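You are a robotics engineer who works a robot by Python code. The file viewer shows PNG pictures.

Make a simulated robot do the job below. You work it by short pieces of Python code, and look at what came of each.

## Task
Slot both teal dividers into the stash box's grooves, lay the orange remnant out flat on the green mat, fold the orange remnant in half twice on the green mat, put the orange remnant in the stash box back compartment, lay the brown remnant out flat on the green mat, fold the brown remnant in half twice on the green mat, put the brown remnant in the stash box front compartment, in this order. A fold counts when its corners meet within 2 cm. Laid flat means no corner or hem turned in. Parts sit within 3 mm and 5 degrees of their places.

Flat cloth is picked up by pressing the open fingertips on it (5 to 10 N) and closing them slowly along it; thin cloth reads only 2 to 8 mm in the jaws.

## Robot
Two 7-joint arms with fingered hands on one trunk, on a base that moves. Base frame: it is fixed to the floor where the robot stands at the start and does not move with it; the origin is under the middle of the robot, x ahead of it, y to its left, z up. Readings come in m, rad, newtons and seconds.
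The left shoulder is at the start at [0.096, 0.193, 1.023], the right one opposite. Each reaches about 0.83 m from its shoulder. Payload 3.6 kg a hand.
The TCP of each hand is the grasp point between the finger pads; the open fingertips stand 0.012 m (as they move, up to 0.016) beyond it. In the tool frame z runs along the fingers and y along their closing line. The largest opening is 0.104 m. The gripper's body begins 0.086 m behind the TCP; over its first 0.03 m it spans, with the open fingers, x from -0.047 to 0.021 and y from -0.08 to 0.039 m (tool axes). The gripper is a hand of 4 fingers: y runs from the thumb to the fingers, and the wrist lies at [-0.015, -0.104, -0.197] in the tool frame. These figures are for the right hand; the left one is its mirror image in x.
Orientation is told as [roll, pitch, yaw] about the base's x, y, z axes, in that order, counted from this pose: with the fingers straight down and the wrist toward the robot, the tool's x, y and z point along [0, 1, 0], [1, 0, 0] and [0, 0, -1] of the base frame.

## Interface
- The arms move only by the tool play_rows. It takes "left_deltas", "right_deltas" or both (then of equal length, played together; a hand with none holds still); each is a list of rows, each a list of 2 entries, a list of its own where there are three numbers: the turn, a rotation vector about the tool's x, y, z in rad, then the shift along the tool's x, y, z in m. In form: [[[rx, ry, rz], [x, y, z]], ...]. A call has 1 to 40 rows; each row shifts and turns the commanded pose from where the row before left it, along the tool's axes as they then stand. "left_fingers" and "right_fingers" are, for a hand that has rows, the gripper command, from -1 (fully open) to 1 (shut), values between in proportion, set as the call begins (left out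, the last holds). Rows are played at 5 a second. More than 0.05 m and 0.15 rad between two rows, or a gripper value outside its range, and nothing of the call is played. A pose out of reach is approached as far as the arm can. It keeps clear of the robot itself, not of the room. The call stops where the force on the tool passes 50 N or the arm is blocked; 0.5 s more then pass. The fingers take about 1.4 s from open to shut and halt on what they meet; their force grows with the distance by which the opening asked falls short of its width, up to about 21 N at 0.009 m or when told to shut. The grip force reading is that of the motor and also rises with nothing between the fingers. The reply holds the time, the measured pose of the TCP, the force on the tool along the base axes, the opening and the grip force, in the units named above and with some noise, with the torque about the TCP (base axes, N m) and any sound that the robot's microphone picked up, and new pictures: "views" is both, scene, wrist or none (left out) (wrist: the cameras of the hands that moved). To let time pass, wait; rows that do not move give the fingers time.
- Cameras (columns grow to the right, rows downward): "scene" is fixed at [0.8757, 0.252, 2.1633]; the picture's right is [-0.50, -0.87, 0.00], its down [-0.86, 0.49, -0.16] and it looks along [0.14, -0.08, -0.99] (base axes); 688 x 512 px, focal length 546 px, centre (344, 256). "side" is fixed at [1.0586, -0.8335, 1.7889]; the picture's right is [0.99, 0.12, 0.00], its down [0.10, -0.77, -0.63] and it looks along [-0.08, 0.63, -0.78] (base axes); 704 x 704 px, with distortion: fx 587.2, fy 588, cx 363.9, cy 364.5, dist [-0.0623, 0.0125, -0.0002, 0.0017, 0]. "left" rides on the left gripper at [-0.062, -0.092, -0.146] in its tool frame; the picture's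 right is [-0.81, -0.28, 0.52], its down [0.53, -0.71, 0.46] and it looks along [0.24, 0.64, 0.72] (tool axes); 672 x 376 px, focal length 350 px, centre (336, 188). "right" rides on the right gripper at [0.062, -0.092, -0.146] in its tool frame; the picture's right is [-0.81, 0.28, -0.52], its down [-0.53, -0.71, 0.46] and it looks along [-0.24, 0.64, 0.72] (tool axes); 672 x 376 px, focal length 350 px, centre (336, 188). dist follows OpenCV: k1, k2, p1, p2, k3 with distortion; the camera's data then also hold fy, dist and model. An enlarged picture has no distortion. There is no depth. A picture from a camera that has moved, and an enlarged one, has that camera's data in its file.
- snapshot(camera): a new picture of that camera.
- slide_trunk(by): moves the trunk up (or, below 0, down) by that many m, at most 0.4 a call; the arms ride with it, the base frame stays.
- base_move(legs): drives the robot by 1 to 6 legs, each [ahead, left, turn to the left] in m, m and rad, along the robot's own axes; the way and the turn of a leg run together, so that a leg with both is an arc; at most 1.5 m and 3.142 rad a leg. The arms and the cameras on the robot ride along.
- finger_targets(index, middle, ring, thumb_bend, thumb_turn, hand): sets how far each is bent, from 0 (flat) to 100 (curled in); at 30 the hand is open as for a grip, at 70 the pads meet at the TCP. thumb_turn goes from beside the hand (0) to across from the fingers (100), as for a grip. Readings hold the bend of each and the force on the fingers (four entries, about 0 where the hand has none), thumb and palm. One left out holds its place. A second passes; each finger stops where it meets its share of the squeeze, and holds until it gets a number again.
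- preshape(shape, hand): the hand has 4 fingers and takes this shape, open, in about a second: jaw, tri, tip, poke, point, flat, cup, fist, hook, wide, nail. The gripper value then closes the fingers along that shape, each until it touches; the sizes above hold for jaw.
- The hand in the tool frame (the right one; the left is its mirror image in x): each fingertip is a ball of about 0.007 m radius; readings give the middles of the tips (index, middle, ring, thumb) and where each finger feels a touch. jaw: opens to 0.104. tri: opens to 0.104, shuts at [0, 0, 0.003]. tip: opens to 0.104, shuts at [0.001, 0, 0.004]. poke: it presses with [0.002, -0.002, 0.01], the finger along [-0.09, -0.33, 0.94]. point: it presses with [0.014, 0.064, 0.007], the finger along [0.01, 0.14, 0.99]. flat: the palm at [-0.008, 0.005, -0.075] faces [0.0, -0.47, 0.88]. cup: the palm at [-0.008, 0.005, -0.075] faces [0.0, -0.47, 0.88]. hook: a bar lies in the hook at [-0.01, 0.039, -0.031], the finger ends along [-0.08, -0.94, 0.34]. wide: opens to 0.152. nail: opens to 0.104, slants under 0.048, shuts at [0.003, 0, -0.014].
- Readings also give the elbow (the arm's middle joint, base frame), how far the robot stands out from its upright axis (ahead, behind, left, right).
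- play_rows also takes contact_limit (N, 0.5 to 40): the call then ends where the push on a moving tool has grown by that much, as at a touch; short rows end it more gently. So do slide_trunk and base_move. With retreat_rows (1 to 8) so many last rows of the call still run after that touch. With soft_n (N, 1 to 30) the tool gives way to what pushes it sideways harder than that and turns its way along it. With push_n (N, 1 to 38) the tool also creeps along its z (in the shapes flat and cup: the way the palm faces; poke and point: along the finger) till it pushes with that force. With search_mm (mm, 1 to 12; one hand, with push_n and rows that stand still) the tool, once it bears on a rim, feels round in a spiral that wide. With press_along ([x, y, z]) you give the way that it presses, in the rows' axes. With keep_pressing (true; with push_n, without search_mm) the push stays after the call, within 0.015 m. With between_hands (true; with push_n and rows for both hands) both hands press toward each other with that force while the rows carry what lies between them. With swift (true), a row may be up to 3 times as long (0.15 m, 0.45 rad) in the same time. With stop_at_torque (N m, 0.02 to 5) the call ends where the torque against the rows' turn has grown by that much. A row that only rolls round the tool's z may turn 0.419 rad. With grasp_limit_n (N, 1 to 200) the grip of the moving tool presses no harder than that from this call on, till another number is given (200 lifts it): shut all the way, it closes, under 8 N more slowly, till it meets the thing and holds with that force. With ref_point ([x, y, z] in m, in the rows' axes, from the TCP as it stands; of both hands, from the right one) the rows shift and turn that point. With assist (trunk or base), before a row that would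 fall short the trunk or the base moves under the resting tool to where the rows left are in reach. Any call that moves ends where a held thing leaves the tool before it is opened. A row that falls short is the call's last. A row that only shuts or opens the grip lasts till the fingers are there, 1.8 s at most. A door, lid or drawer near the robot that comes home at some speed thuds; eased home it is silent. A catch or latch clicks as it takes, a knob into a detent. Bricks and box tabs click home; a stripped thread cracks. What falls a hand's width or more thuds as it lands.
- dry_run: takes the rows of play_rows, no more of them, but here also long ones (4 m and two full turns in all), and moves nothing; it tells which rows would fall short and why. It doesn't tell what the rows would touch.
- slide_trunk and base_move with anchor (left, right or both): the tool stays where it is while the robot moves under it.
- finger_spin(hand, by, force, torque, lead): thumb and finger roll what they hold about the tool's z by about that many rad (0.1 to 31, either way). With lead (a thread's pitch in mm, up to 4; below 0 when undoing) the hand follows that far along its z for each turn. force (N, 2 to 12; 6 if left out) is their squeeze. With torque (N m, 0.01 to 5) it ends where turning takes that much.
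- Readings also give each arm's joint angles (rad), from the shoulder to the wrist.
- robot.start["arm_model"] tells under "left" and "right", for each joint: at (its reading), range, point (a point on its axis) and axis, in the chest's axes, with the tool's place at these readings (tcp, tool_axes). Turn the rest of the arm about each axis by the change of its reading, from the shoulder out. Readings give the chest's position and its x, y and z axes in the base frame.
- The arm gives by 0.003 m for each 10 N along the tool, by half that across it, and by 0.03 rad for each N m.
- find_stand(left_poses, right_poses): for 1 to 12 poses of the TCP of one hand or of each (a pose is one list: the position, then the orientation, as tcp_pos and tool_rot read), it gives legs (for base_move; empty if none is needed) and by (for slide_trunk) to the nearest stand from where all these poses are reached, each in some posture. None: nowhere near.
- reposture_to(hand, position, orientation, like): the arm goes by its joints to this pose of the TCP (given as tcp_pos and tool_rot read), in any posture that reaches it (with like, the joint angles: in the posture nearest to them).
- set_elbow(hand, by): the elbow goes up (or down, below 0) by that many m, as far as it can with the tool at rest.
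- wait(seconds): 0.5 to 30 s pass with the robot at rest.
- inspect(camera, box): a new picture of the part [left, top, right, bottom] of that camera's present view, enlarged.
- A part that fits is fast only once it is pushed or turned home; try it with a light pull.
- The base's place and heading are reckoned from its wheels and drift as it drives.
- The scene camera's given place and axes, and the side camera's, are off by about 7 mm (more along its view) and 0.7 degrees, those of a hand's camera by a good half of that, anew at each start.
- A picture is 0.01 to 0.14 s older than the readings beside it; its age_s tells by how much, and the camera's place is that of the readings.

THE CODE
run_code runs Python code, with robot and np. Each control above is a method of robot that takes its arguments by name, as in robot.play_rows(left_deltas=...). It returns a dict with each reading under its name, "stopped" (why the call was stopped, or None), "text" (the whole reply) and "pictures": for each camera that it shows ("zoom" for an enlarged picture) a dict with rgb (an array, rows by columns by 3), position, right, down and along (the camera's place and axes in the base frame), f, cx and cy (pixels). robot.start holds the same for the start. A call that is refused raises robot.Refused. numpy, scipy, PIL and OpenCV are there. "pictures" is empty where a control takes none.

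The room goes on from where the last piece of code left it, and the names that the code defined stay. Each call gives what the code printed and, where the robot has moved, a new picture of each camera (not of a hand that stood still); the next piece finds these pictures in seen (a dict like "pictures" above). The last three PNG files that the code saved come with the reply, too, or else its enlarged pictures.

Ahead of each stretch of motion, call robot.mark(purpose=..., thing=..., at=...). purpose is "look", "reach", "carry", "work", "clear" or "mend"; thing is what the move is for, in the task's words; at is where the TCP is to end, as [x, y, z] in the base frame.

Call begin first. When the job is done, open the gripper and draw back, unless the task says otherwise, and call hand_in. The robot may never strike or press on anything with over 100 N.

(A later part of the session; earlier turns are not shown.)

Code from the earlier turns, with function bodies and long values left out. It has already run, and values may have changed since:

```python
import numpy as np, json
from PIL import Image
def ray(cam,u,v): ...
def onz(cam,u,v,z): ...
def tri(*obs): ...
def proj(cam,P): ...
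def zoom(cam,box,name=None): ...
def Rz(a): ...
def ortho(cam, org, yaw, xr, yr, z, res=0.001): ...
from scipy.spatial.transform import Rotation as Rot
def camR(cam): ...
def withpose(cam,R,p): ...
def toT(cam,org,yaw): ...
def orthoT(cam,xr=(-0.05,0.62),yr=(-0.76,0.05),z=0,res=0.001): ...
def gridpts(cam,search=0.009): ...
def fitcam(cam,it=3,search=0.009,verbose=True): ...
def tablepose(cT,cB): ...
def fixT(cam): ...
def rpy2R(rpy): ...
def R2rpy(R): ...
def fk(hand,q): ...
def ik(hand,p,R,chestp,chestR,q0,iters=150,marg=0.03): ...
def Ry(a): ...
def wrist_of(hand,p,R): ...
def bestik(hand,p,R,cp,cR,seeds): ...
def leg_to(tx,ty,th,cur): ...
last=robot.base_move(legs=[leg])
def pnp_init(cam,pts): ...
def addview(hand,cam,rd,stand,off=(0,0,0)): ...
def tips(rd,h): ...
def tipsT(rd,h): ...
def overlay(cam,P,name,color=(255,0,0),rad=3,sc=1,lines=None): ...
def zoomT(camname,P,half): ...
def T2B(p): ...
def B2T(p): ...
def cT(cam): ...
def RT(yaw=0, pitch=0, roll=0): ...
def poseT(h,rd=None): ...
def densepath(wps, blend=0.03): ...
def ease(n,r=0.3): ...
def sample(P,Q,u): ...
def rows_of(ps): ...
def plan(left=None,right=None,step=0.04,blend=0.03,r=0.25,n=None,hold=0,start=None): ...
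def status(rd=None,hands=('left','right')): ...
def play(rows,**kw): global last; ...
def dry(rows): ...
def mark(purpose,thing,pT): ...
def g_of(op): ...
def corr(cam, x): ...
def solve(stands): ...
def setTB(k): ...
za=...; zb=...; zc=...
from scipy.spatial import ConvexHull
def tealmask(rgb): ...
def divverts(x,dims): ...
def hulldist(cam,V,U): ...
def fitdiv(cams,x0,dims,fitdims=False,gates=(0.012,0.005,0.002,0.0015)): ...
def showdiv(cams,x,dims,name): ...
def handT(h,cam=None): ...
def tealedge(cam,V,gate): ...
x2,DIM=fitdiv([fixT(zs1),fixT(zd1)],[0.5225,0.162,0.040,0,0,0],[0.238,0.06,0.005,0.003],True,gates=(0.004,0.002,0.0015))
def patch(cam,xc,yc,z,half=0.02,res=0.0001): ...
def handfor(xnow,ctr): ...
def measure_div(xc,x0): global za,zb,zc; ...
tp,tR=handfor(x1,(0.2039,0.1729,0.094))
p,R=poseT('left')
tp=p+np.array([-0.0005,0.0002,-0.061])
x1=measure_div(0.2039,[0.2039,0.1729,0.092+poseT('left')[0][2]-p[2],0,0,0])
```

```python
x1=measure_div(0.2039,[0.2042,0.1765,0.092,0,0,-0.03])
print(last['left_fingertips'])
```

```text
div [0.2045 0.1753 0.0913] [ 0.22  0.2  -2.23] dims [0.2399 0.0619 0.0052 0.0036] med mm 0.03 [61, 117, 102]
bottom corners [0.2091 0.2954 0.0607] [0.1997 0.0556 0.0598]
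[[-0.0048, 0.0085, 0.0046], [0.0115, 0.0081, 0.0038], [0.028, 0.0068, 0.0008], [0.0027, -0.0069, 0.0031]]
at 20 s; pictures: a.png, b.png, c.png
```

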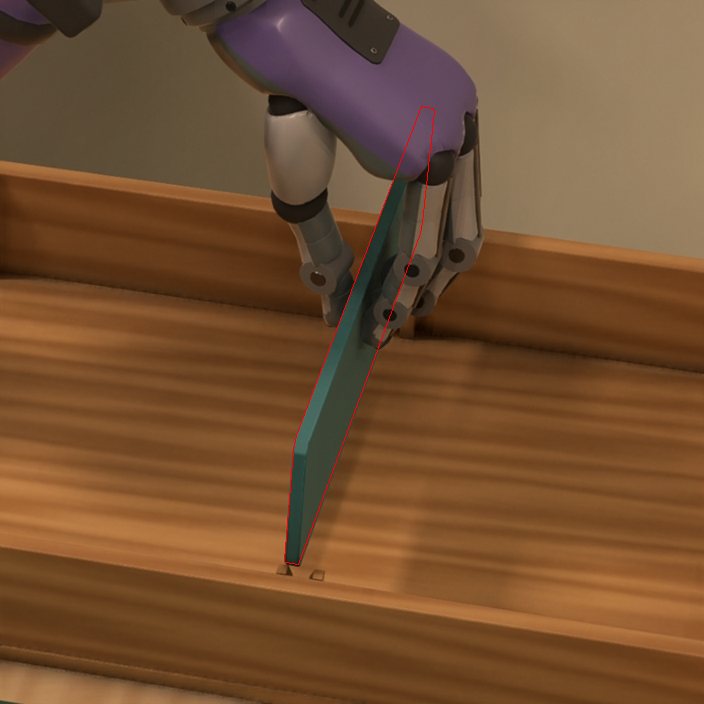

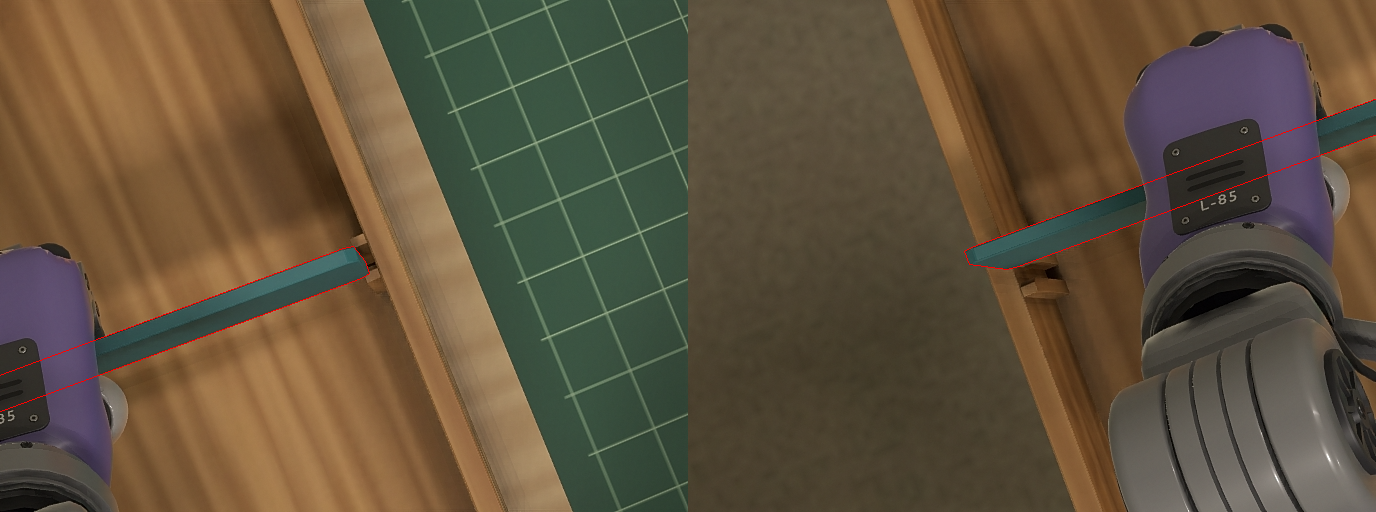

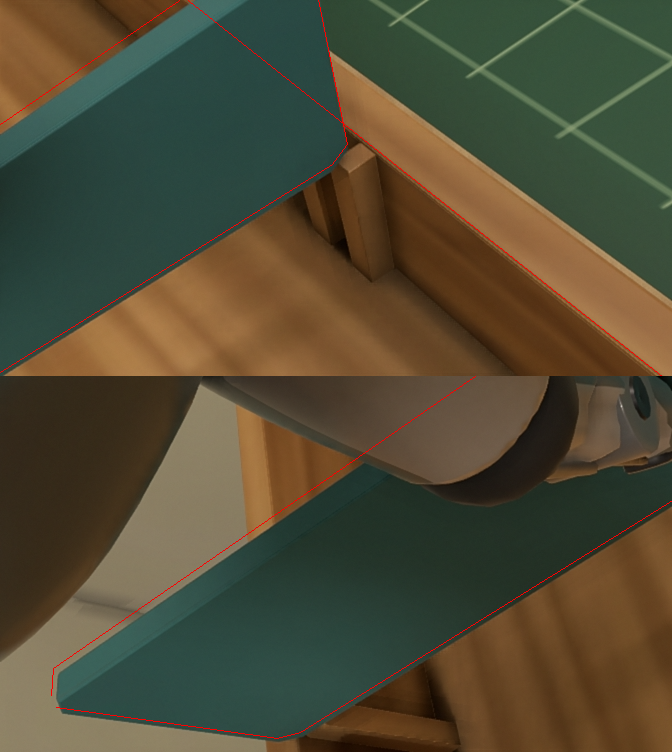

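```python
def handfor2(xnow,corner,cpos,rot):
    # hand pose such that the divider's local point 'corner' is at cpos with euler rot
    p,R=poseT('left');Rd=Rot.from_euler('xyz',xnow[3:6]).as_matrix();Rn=Rot.from_euler('xyz',rot).as_matrix()
    ctr=np.array(cpos)-Rn@np.array(corner)
    return ctr+Rn@Rd.T@(p-xnow[:3]),Rn@Rd.T@R
RC=(0,-0.12,-0.031)
A=handfor2(x1,RC,(0.2039,0.0535,0.0635),(np.radians(2.5),0,0))
mark('mend','teal divider',A[0])
p,R=poseT('left')
play(plan(left=[(p+[0,0,0.004],R),A],n=3,blend=0))
x1=measure_div(0.2039,[0.2039,0.172,0.0995,np.radians(2.5),0,0])
```

```text
left T [0.201  0.1664 0.1144] rpy [ 0.046 -0.033 -0.044] F [ 0.5  0.1 -0.2] M [0.02, -0.02, 0.0] open 0.0 grip 20.5 ff [12.1, 4.1, 3.2, 0.0, 19.4, 0.0] elbow [-0.13  0.16  0.12] q [ 0.18  0.85  1.    2.26  1.2  -1.66 -0.02]
  > left_touch: [[-0.0086, 0.004, 0.0054], [0.0113, 0.003, 0.0041], [0.0272, 0.0015, -0.0005], [0.0014, -0.0024, 0.0032]]
  > left joints allow a turn about the tool's z of: [3.316, -1.396]
div [0.2026 0.1699 0.1002] [ 3.02 -0.93 -0.14] dims [0.2399 0.0619 0.0052 0.0036] med mm 0.03 [66, 102, 100]
bottom corners [0.2033 0.2913 0.0755] [0.2029 0.0516 0.0629]
at 21 s; pictures: scene, left, side, a.png, b.png, c.png
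```

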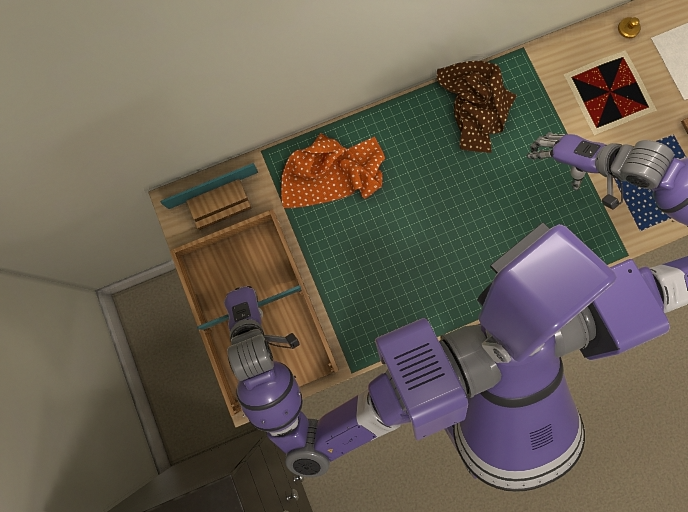

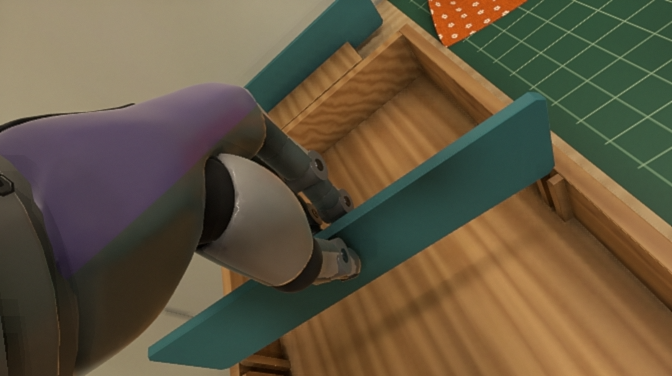

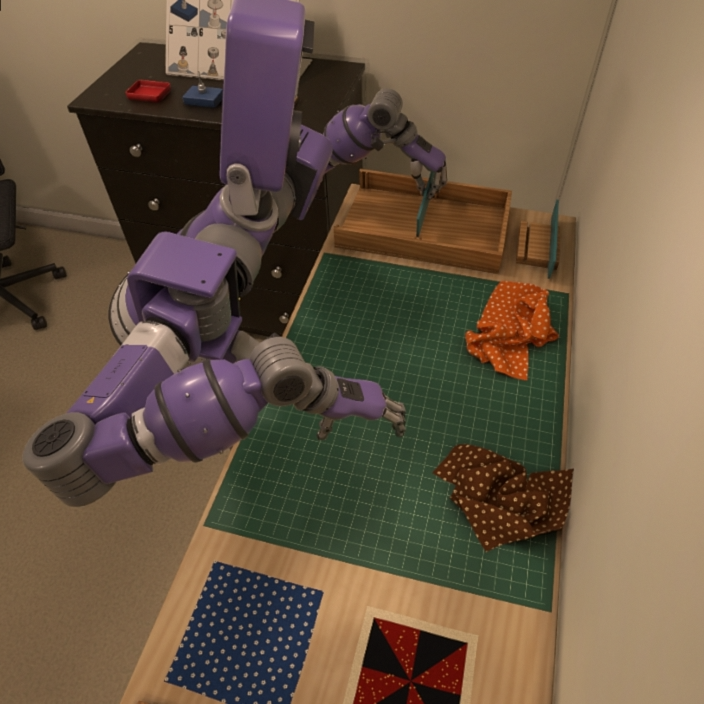

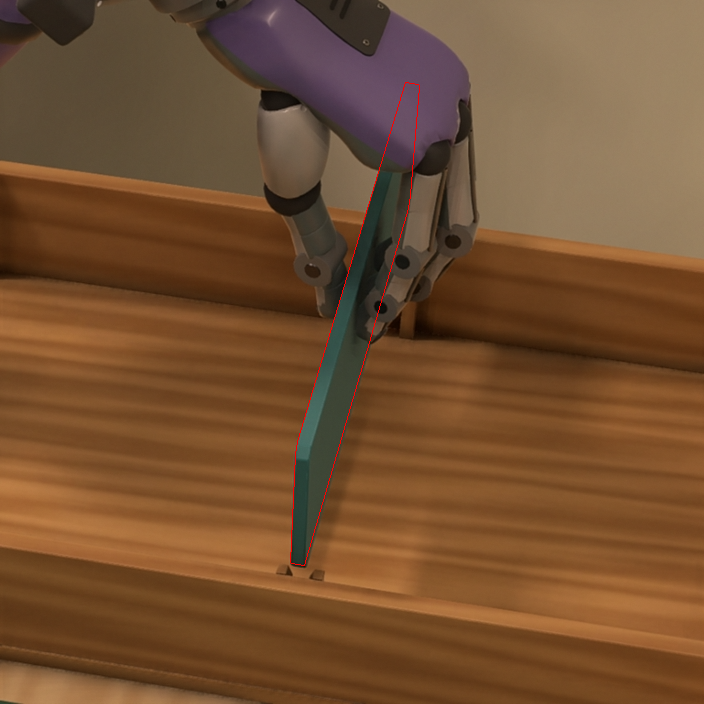

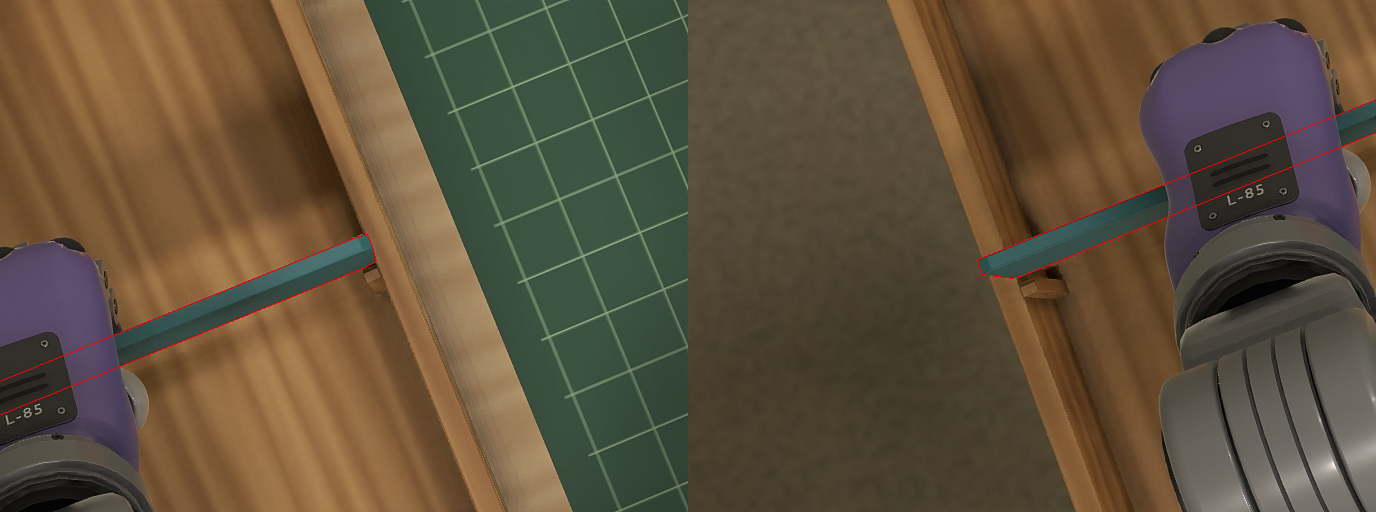

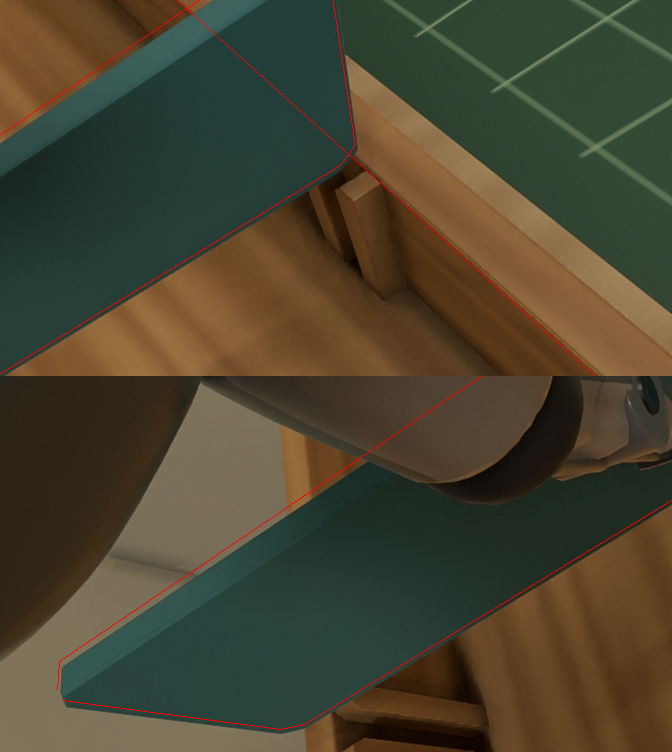

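```python
A=handfor2(x1,RC,(0.2039,0.0532,0.0615),(np.radians(2.7),0,0))
B=handfor2(x1,RC,(0.2039,0.0532,0.0525),(np.radians(2.5),0,0))
mark('work','teal divider',B[0])
play(plan(left=[A,B],step=0.003,r=0,blend=0),contact_limit=5)
x1=measure_div(0.2039,[0.2039,0.172,0.089+poseT('left')[0][2]-B[0][2],np.radians(2.5),0,0])
```

```text
left T [0.2048 0.169  0.1024] rpy [ 0.037 -0.014 -0.049] F [-1.4  1.9  0.7] M [-0.03, 0.03, -0.04] open 0.0 grip 20.9 ff [11.8, 4.7, 3.1, 0.0, 20.1, 0.0] elbow [-0.13  0.16  0.12] q [ 0.17  0.84  0.97  2.23  1.19 -1.64 -0.04]
  > left_touch: [[-0.0071, 0.0036, 0.0038], [0.0112, 0.0034, 0.004], [0.0274, 0.0019, -0.0006], [0.0, -0.0031, 0.0043]]
  > left joints allow a turn about the tool's z of: [3.316, -2.443]
div [0.2047 0.1712 0.0885] [-0.45  0.86 -0.04] dims [0.2399 0.0619 0.0052 0.0036] med mm 0.04 [75, 142, 107]
bottom corners [0.2044 0.291  0.0566] [0.2042 0.051  0.0585]
at 23 s; pictures: scene, left, side, a.png, b.png, c.png
```

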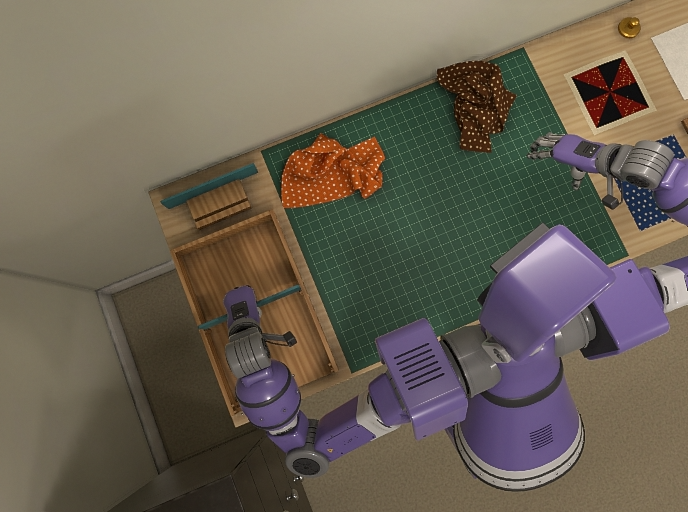

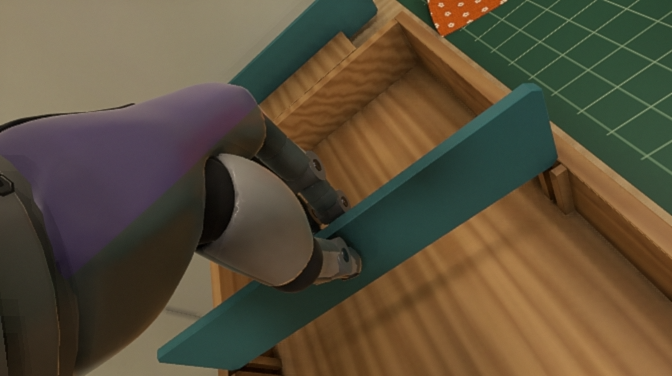

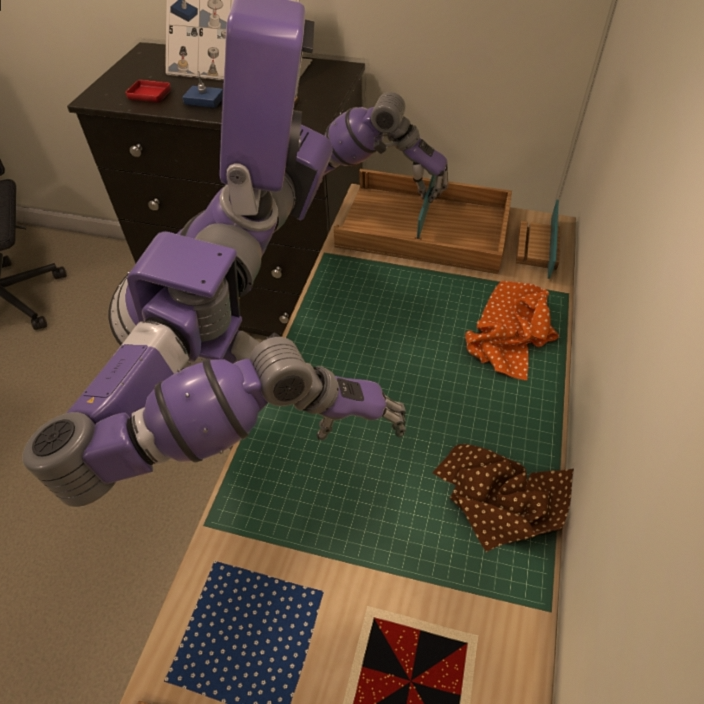

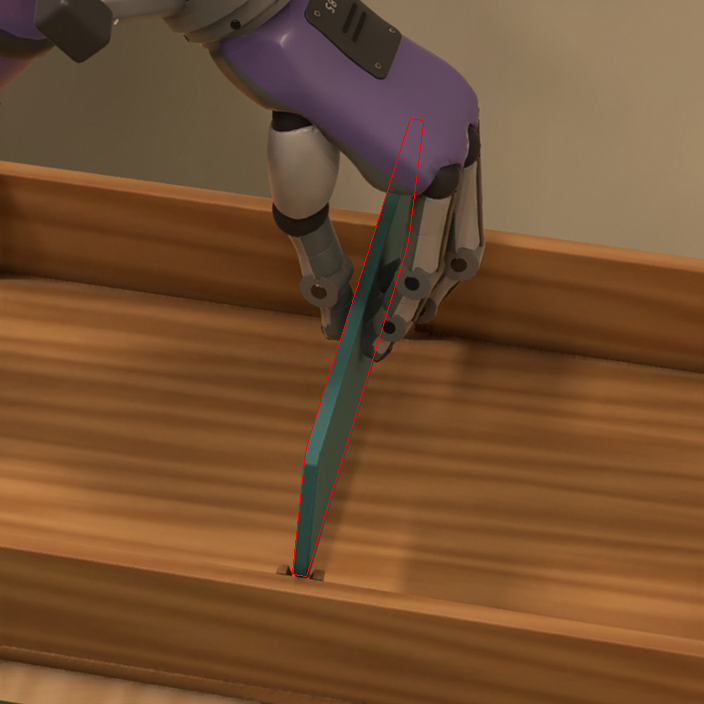

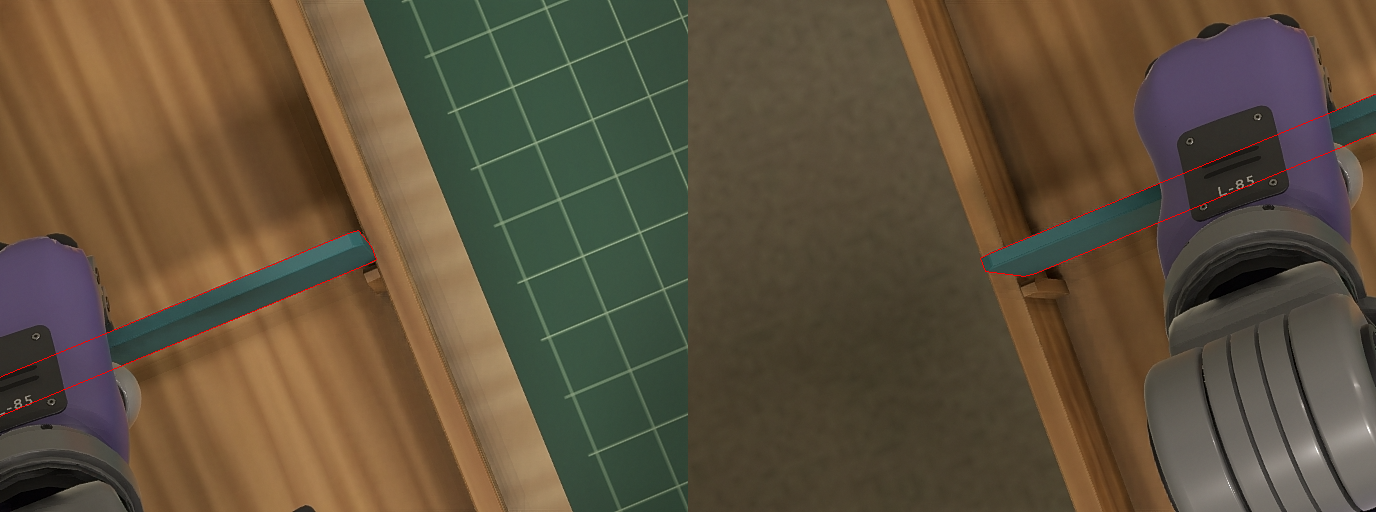

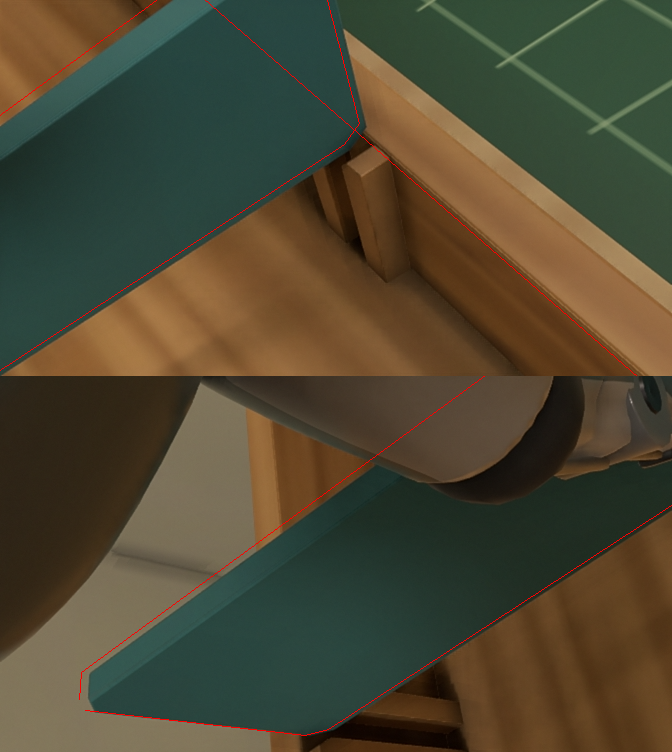

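```python
p,R=poseT('left')
A=(p+[-0.0006,0.002,-0.001],R);B=(p+[-0.0008,0.002,-0.056],R)
mark('work','teal divider',B[0])
play(plan(left=[A,B],step=0.004,r=0,blend=0),contact_limit=8)
x1=measure_div(0.2039,[0.2042,0.1729,0.0885+poseT('left')[0][2]-p[2],0,0,0])
```

```text
STOPPED: stopped in row 8 (left hand): the force on the tool changed by as much as was asked; the commanded pose now lies on the row's line, as far along as the tool got
left T [0.2042 0.1709 0.0845] rpy [ 0.037 -0.014 -0.047] F [0.7 3.8 0.8] M [0.01, -0.02, -0.01] open 0.0 grip 21.5 ff [14.6, 4.1, 2.6, 0.0, 20.7, 0.1] elbow [-0.13  0.15  0.1 ] q [ 0.15  0.8   0.95  2.23  1.16 -1.6  -0.08]
  > left_touch: [[-0.0081, 0.0032, 0.0044], [0.0112, 0.0038, 0.0043], [0.027, 0.0018, -0.0004], [0.0004, -0.0024, 0.0031]]
  > left joints allow a turn about the tool's z of: [1.745, -2.443]
  > stopped in row 8 (left hand): the force on the tool changed by as much as was asked; the commanded pose now lies on the row's line, as far along as the tool got
div [0.2039 0.1717 0.0697] [-9.68 -0.34  0.34] dims [0.2399 0.0619 0.0052 0.0036] med mm 0.06 [70, 106, 77]
bottom corners [0.2035 0.2847 0.0189] [0.2046 0.0482 0.0593]
at 25 s; pictures: scene, left, side, a.png, b.png, c.png
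```

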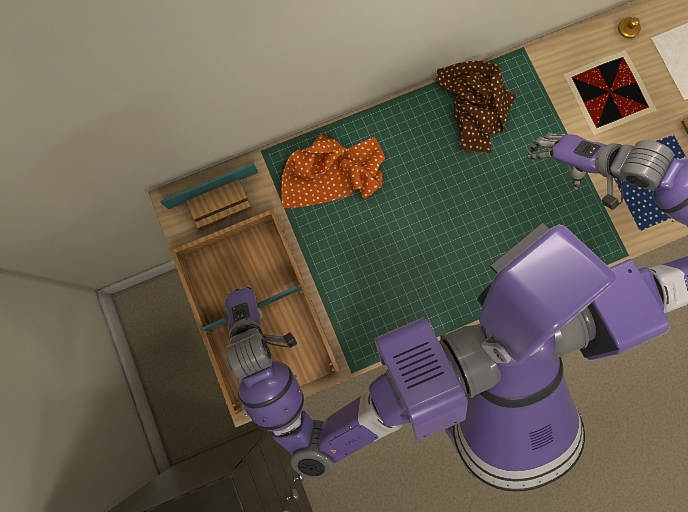

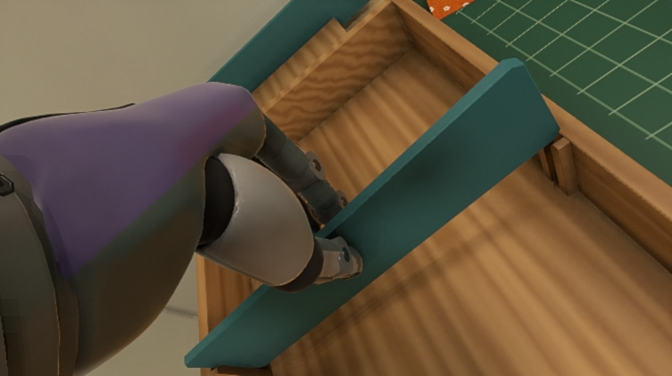

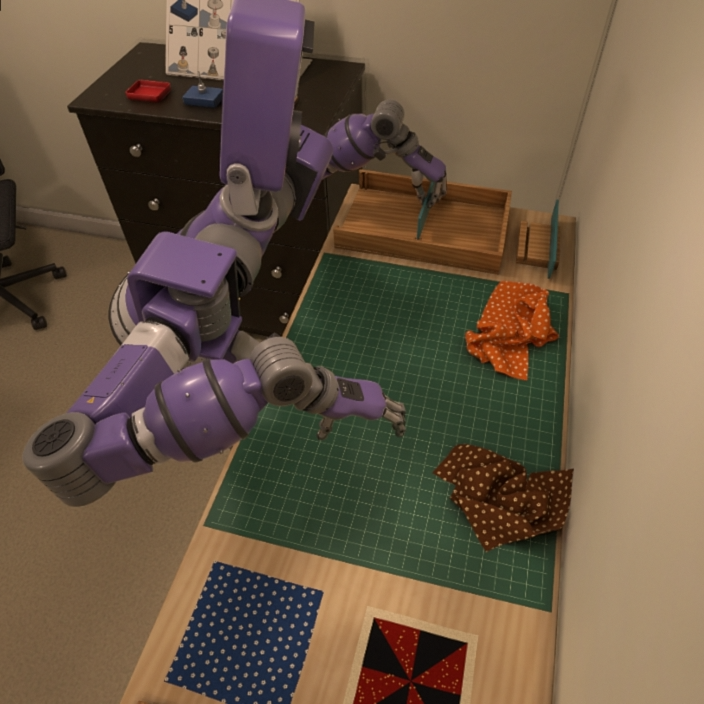

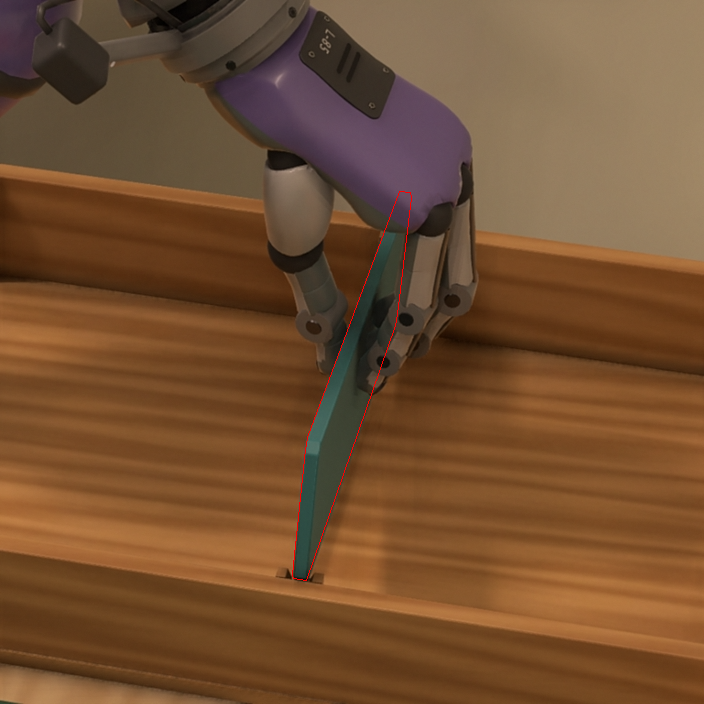

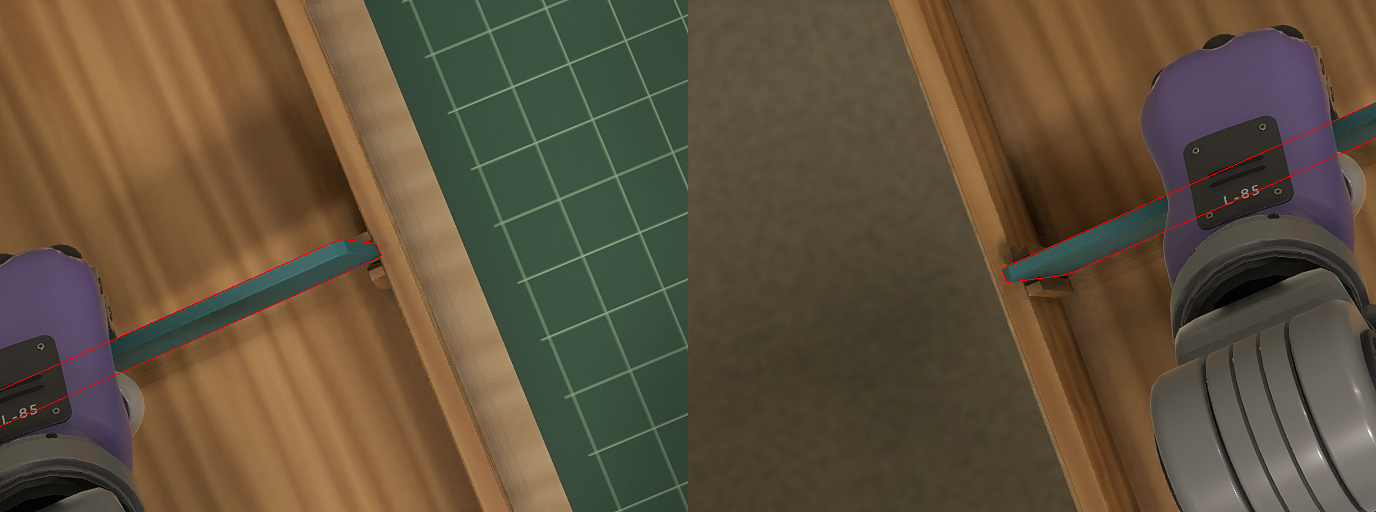

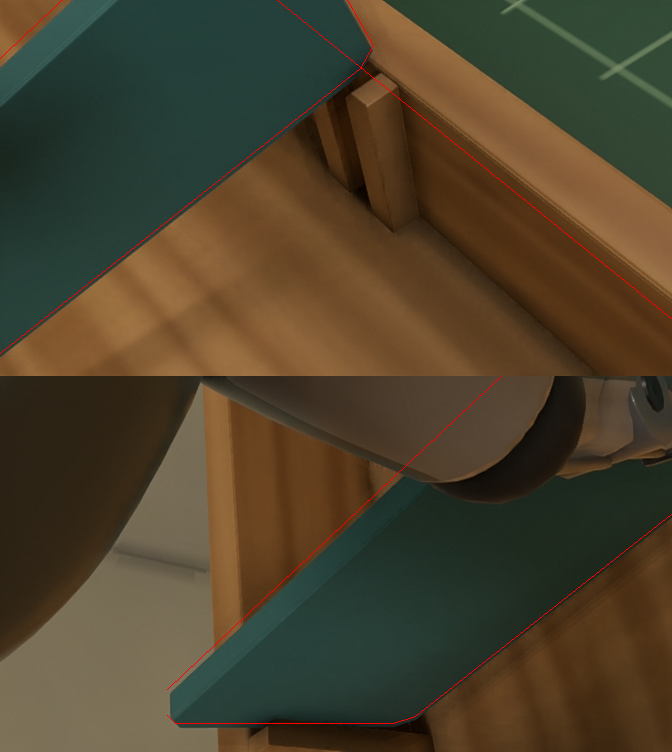

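```python
def boxpatches(xs=(0.39,0.2039,0.011),yl=0.2939,yr=0.0519,name='a'):
    r1=[];r2=[]
    for xc in xs:
        r1.append(patch(zoomT('scene',(xc,yl,0.06),58),xc,yl,0.06));r2.append(patch(zoomT('scene',(xc,yr,0.06),58),xc,yr,0.06))
    Image.fromarray(np.concatenate([np.concatenate(r1,1),np.concatenate(r2,1)],0)).save(name+'.png')
boxpatches()
```

```text
at 25 s; pictures: a.png
```

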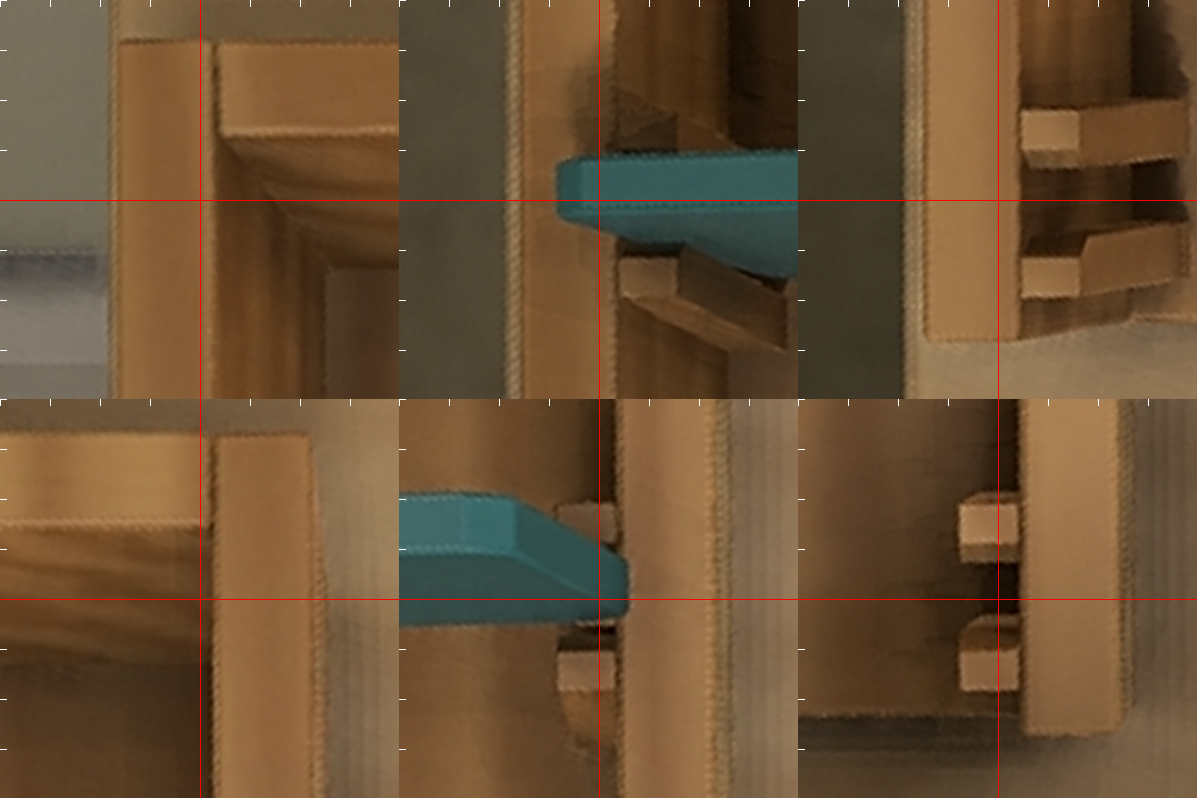

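```python
LC=(0,0.12,-0.031)
A=handfor2(x1,LC,(0.2036,0.2905,0.0505),(np.radians(-3),0,0))
print(A[0],R2rpy(A[1]))
rows=plan(left=[A],n=5);d=dry(rows)
mark('mend','teal divider',A[0])
play(rows,contact_limit=8)
x1=measure_div(0.2039,[0.2036,0.1725,0.088,np.radians(-3),0,0])
```

```text
[0.2041 0.1698 0.1023] [ 0.1531 -0.0018 -0.0537]
5 rows: every row is in reach
left fingertips at the last pose, as now bent (base frame): [[1.06, 0.384, 0.917], [1.063, 0.402, 0.92], [1.065, 0.418, 0.926], [1.046, 0.393, 0.919]]
left T [0.203  0.1681 0.1028] rpy [ 0.152  0.    -0.049] F [ 1.  -0.2 -0.7] M [0.0, -0.02, -0.06] open 0.0 grip 21.3 ff [13.4, 4.1, 2.5, 0.1, 19.7, 0.0] elbow [-0.13  0.16  0.12] q [ 0.14  0.86  0.95  2.31  1.1  -1.64 -0.03]
  > left_touch: [[-0.0067, 0.0035, 0.0048], [0.0112, 0.0035, 0.0045], [0.0275, 0.0013, 0.0004], [-0.0004, -0.0014, 0.0025]]
  > left joints allow a turn about the tool's z of: [3.491, -1.047]
div [0.2031 0.1703 0.0884] [-2.54 -0.54  0.2 ] dims [0.2399 0.0619 0.0052 0.0036] med mm 0.04 [76, 88, 96]
bottom corners [0.203  0.2888 0.0521] [0.2038 0.0491 0.0628]
at 26 s; pictures: scene, left, side, a.png, b.png, c.png
```

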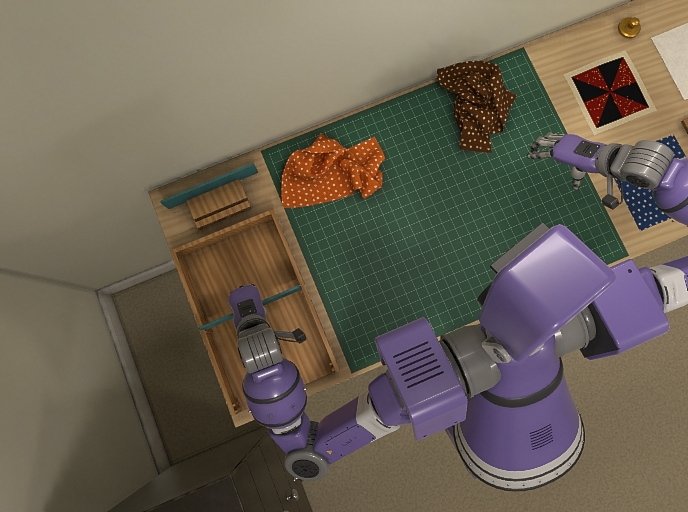

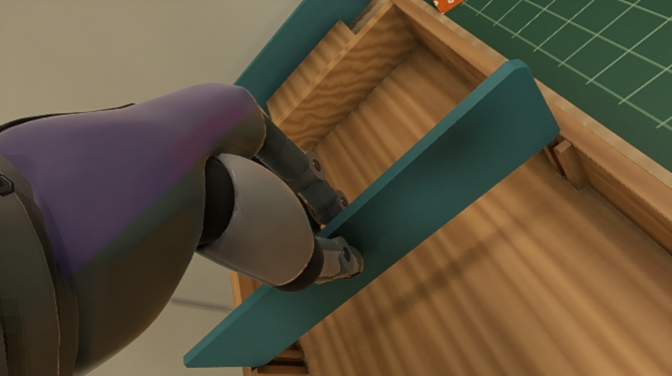

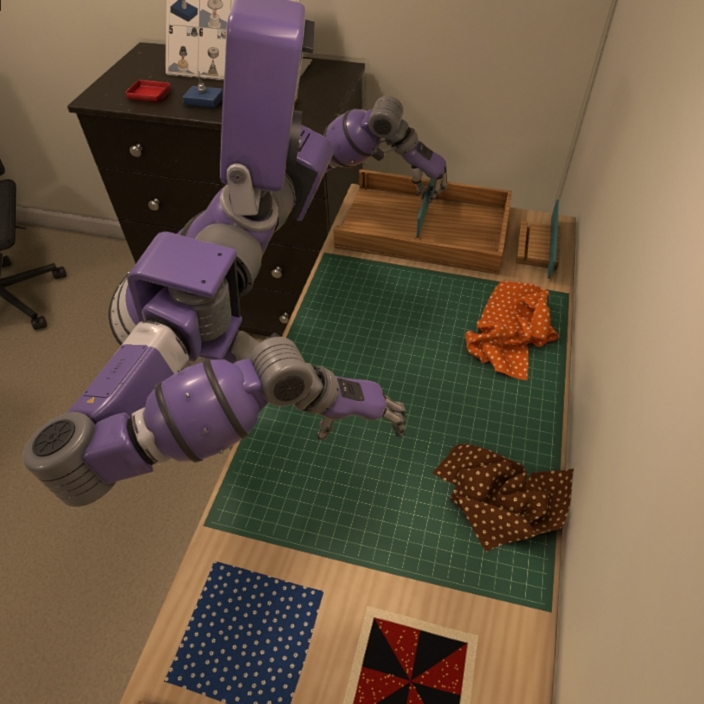

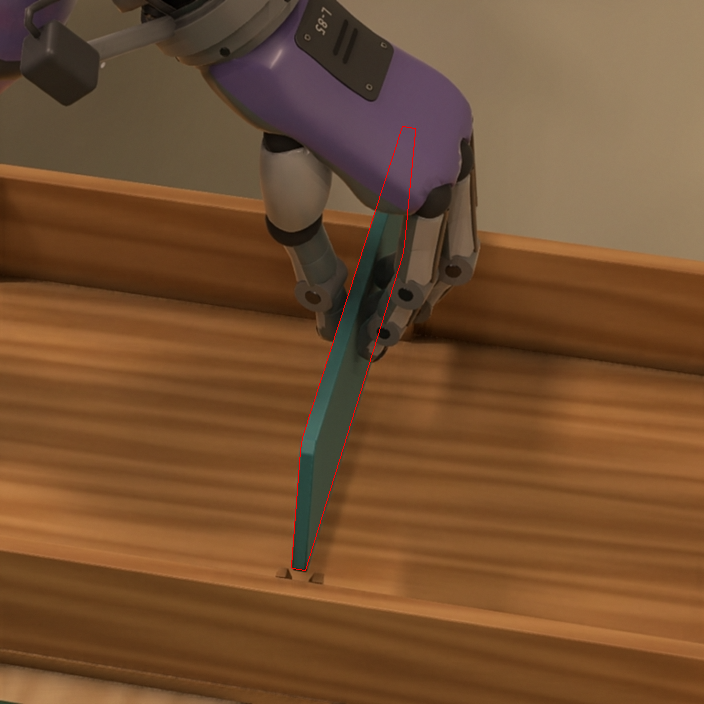

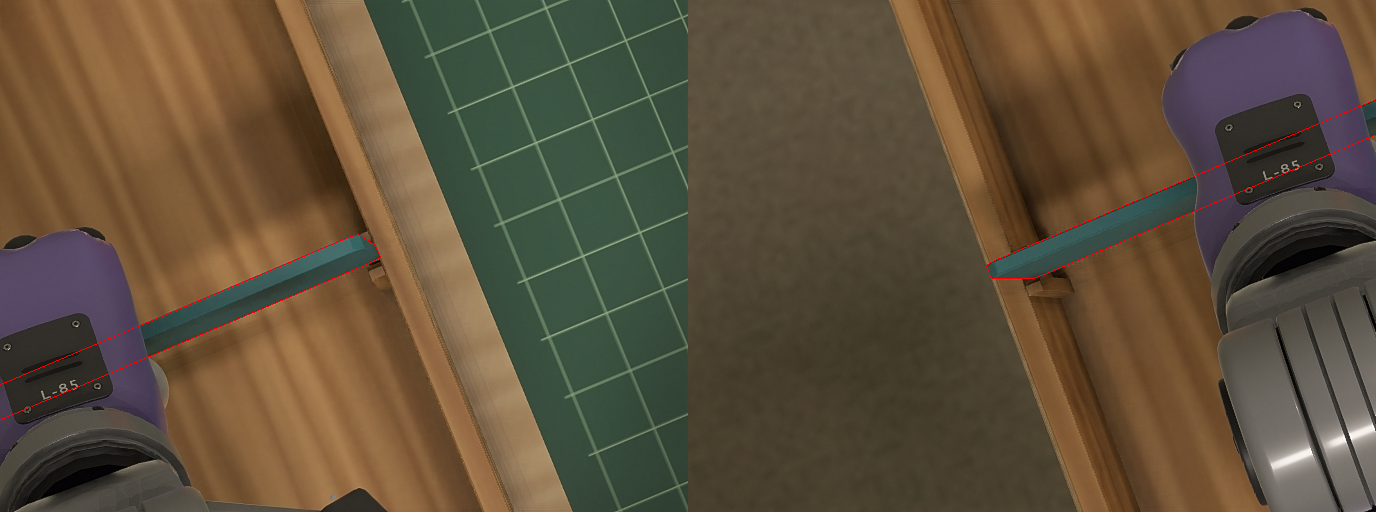

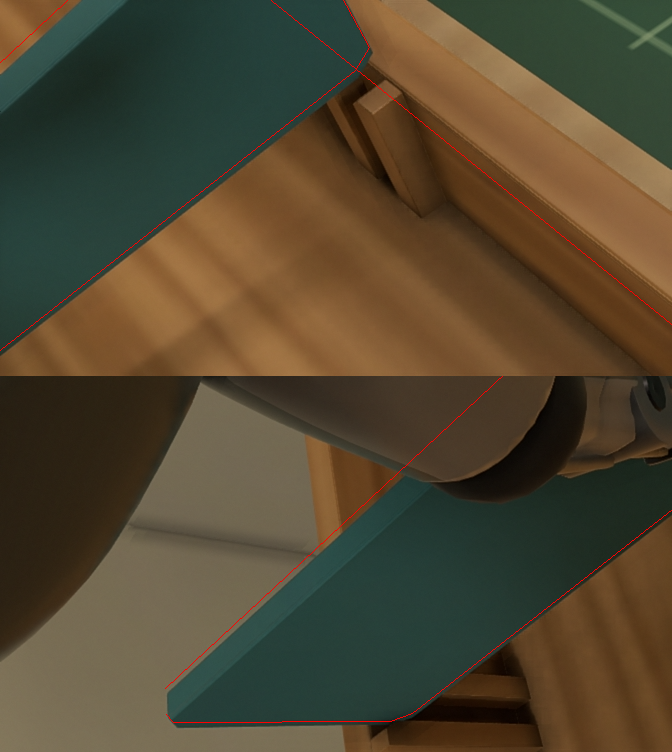

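```python
p,R=poseT('left');A=(p+[0.0003,0.003,-0.001],R)
mark('work','teal divider',A[0])
play(plan(left=[A],n=2),contact_limit=4)
x1=measure_div(0.2039,x1+[0,0.003,-0.001,0,0,0])
```

```text
left T [0.2032 0.1687 0.1018] rpy [ 0.153 -0.002 -0.052] F [ 0.6 -3.7  0.7] M [-0.03, -0.03, -0.08] open 0.0 grip 21.1 ff [13.4, 4.2, 2.4, 0.1, 19.5, 0.0] elbow [-0.13  0.16  0.12] q [ 0.14  0.86  0.96  2.3   1.1  -1.63 -0.04]
  > left_touch: [[-0.0049, 0.003, 0.0044], [0.0099, 0.0032, 0.0039], [0.0268, 0.0003, -0.0003], [-0.0003, -0.0025, 0.0026]]
  > left joints allow a turn about the tool's z of: [3.491, -1.047]
div [0.204  0.1726 0.0885] [-1.8  -2.6   1.23] dims [0.2399 0.0619 0.0052 0.0036] med mm 0.05 [74, 71, 79]
bottom corners [0.2031 0.2916 0.0538] [0.2079 0.0518 0.0613]
at 27 s; pictures: scene, side, a.png, b.png, c.png
```

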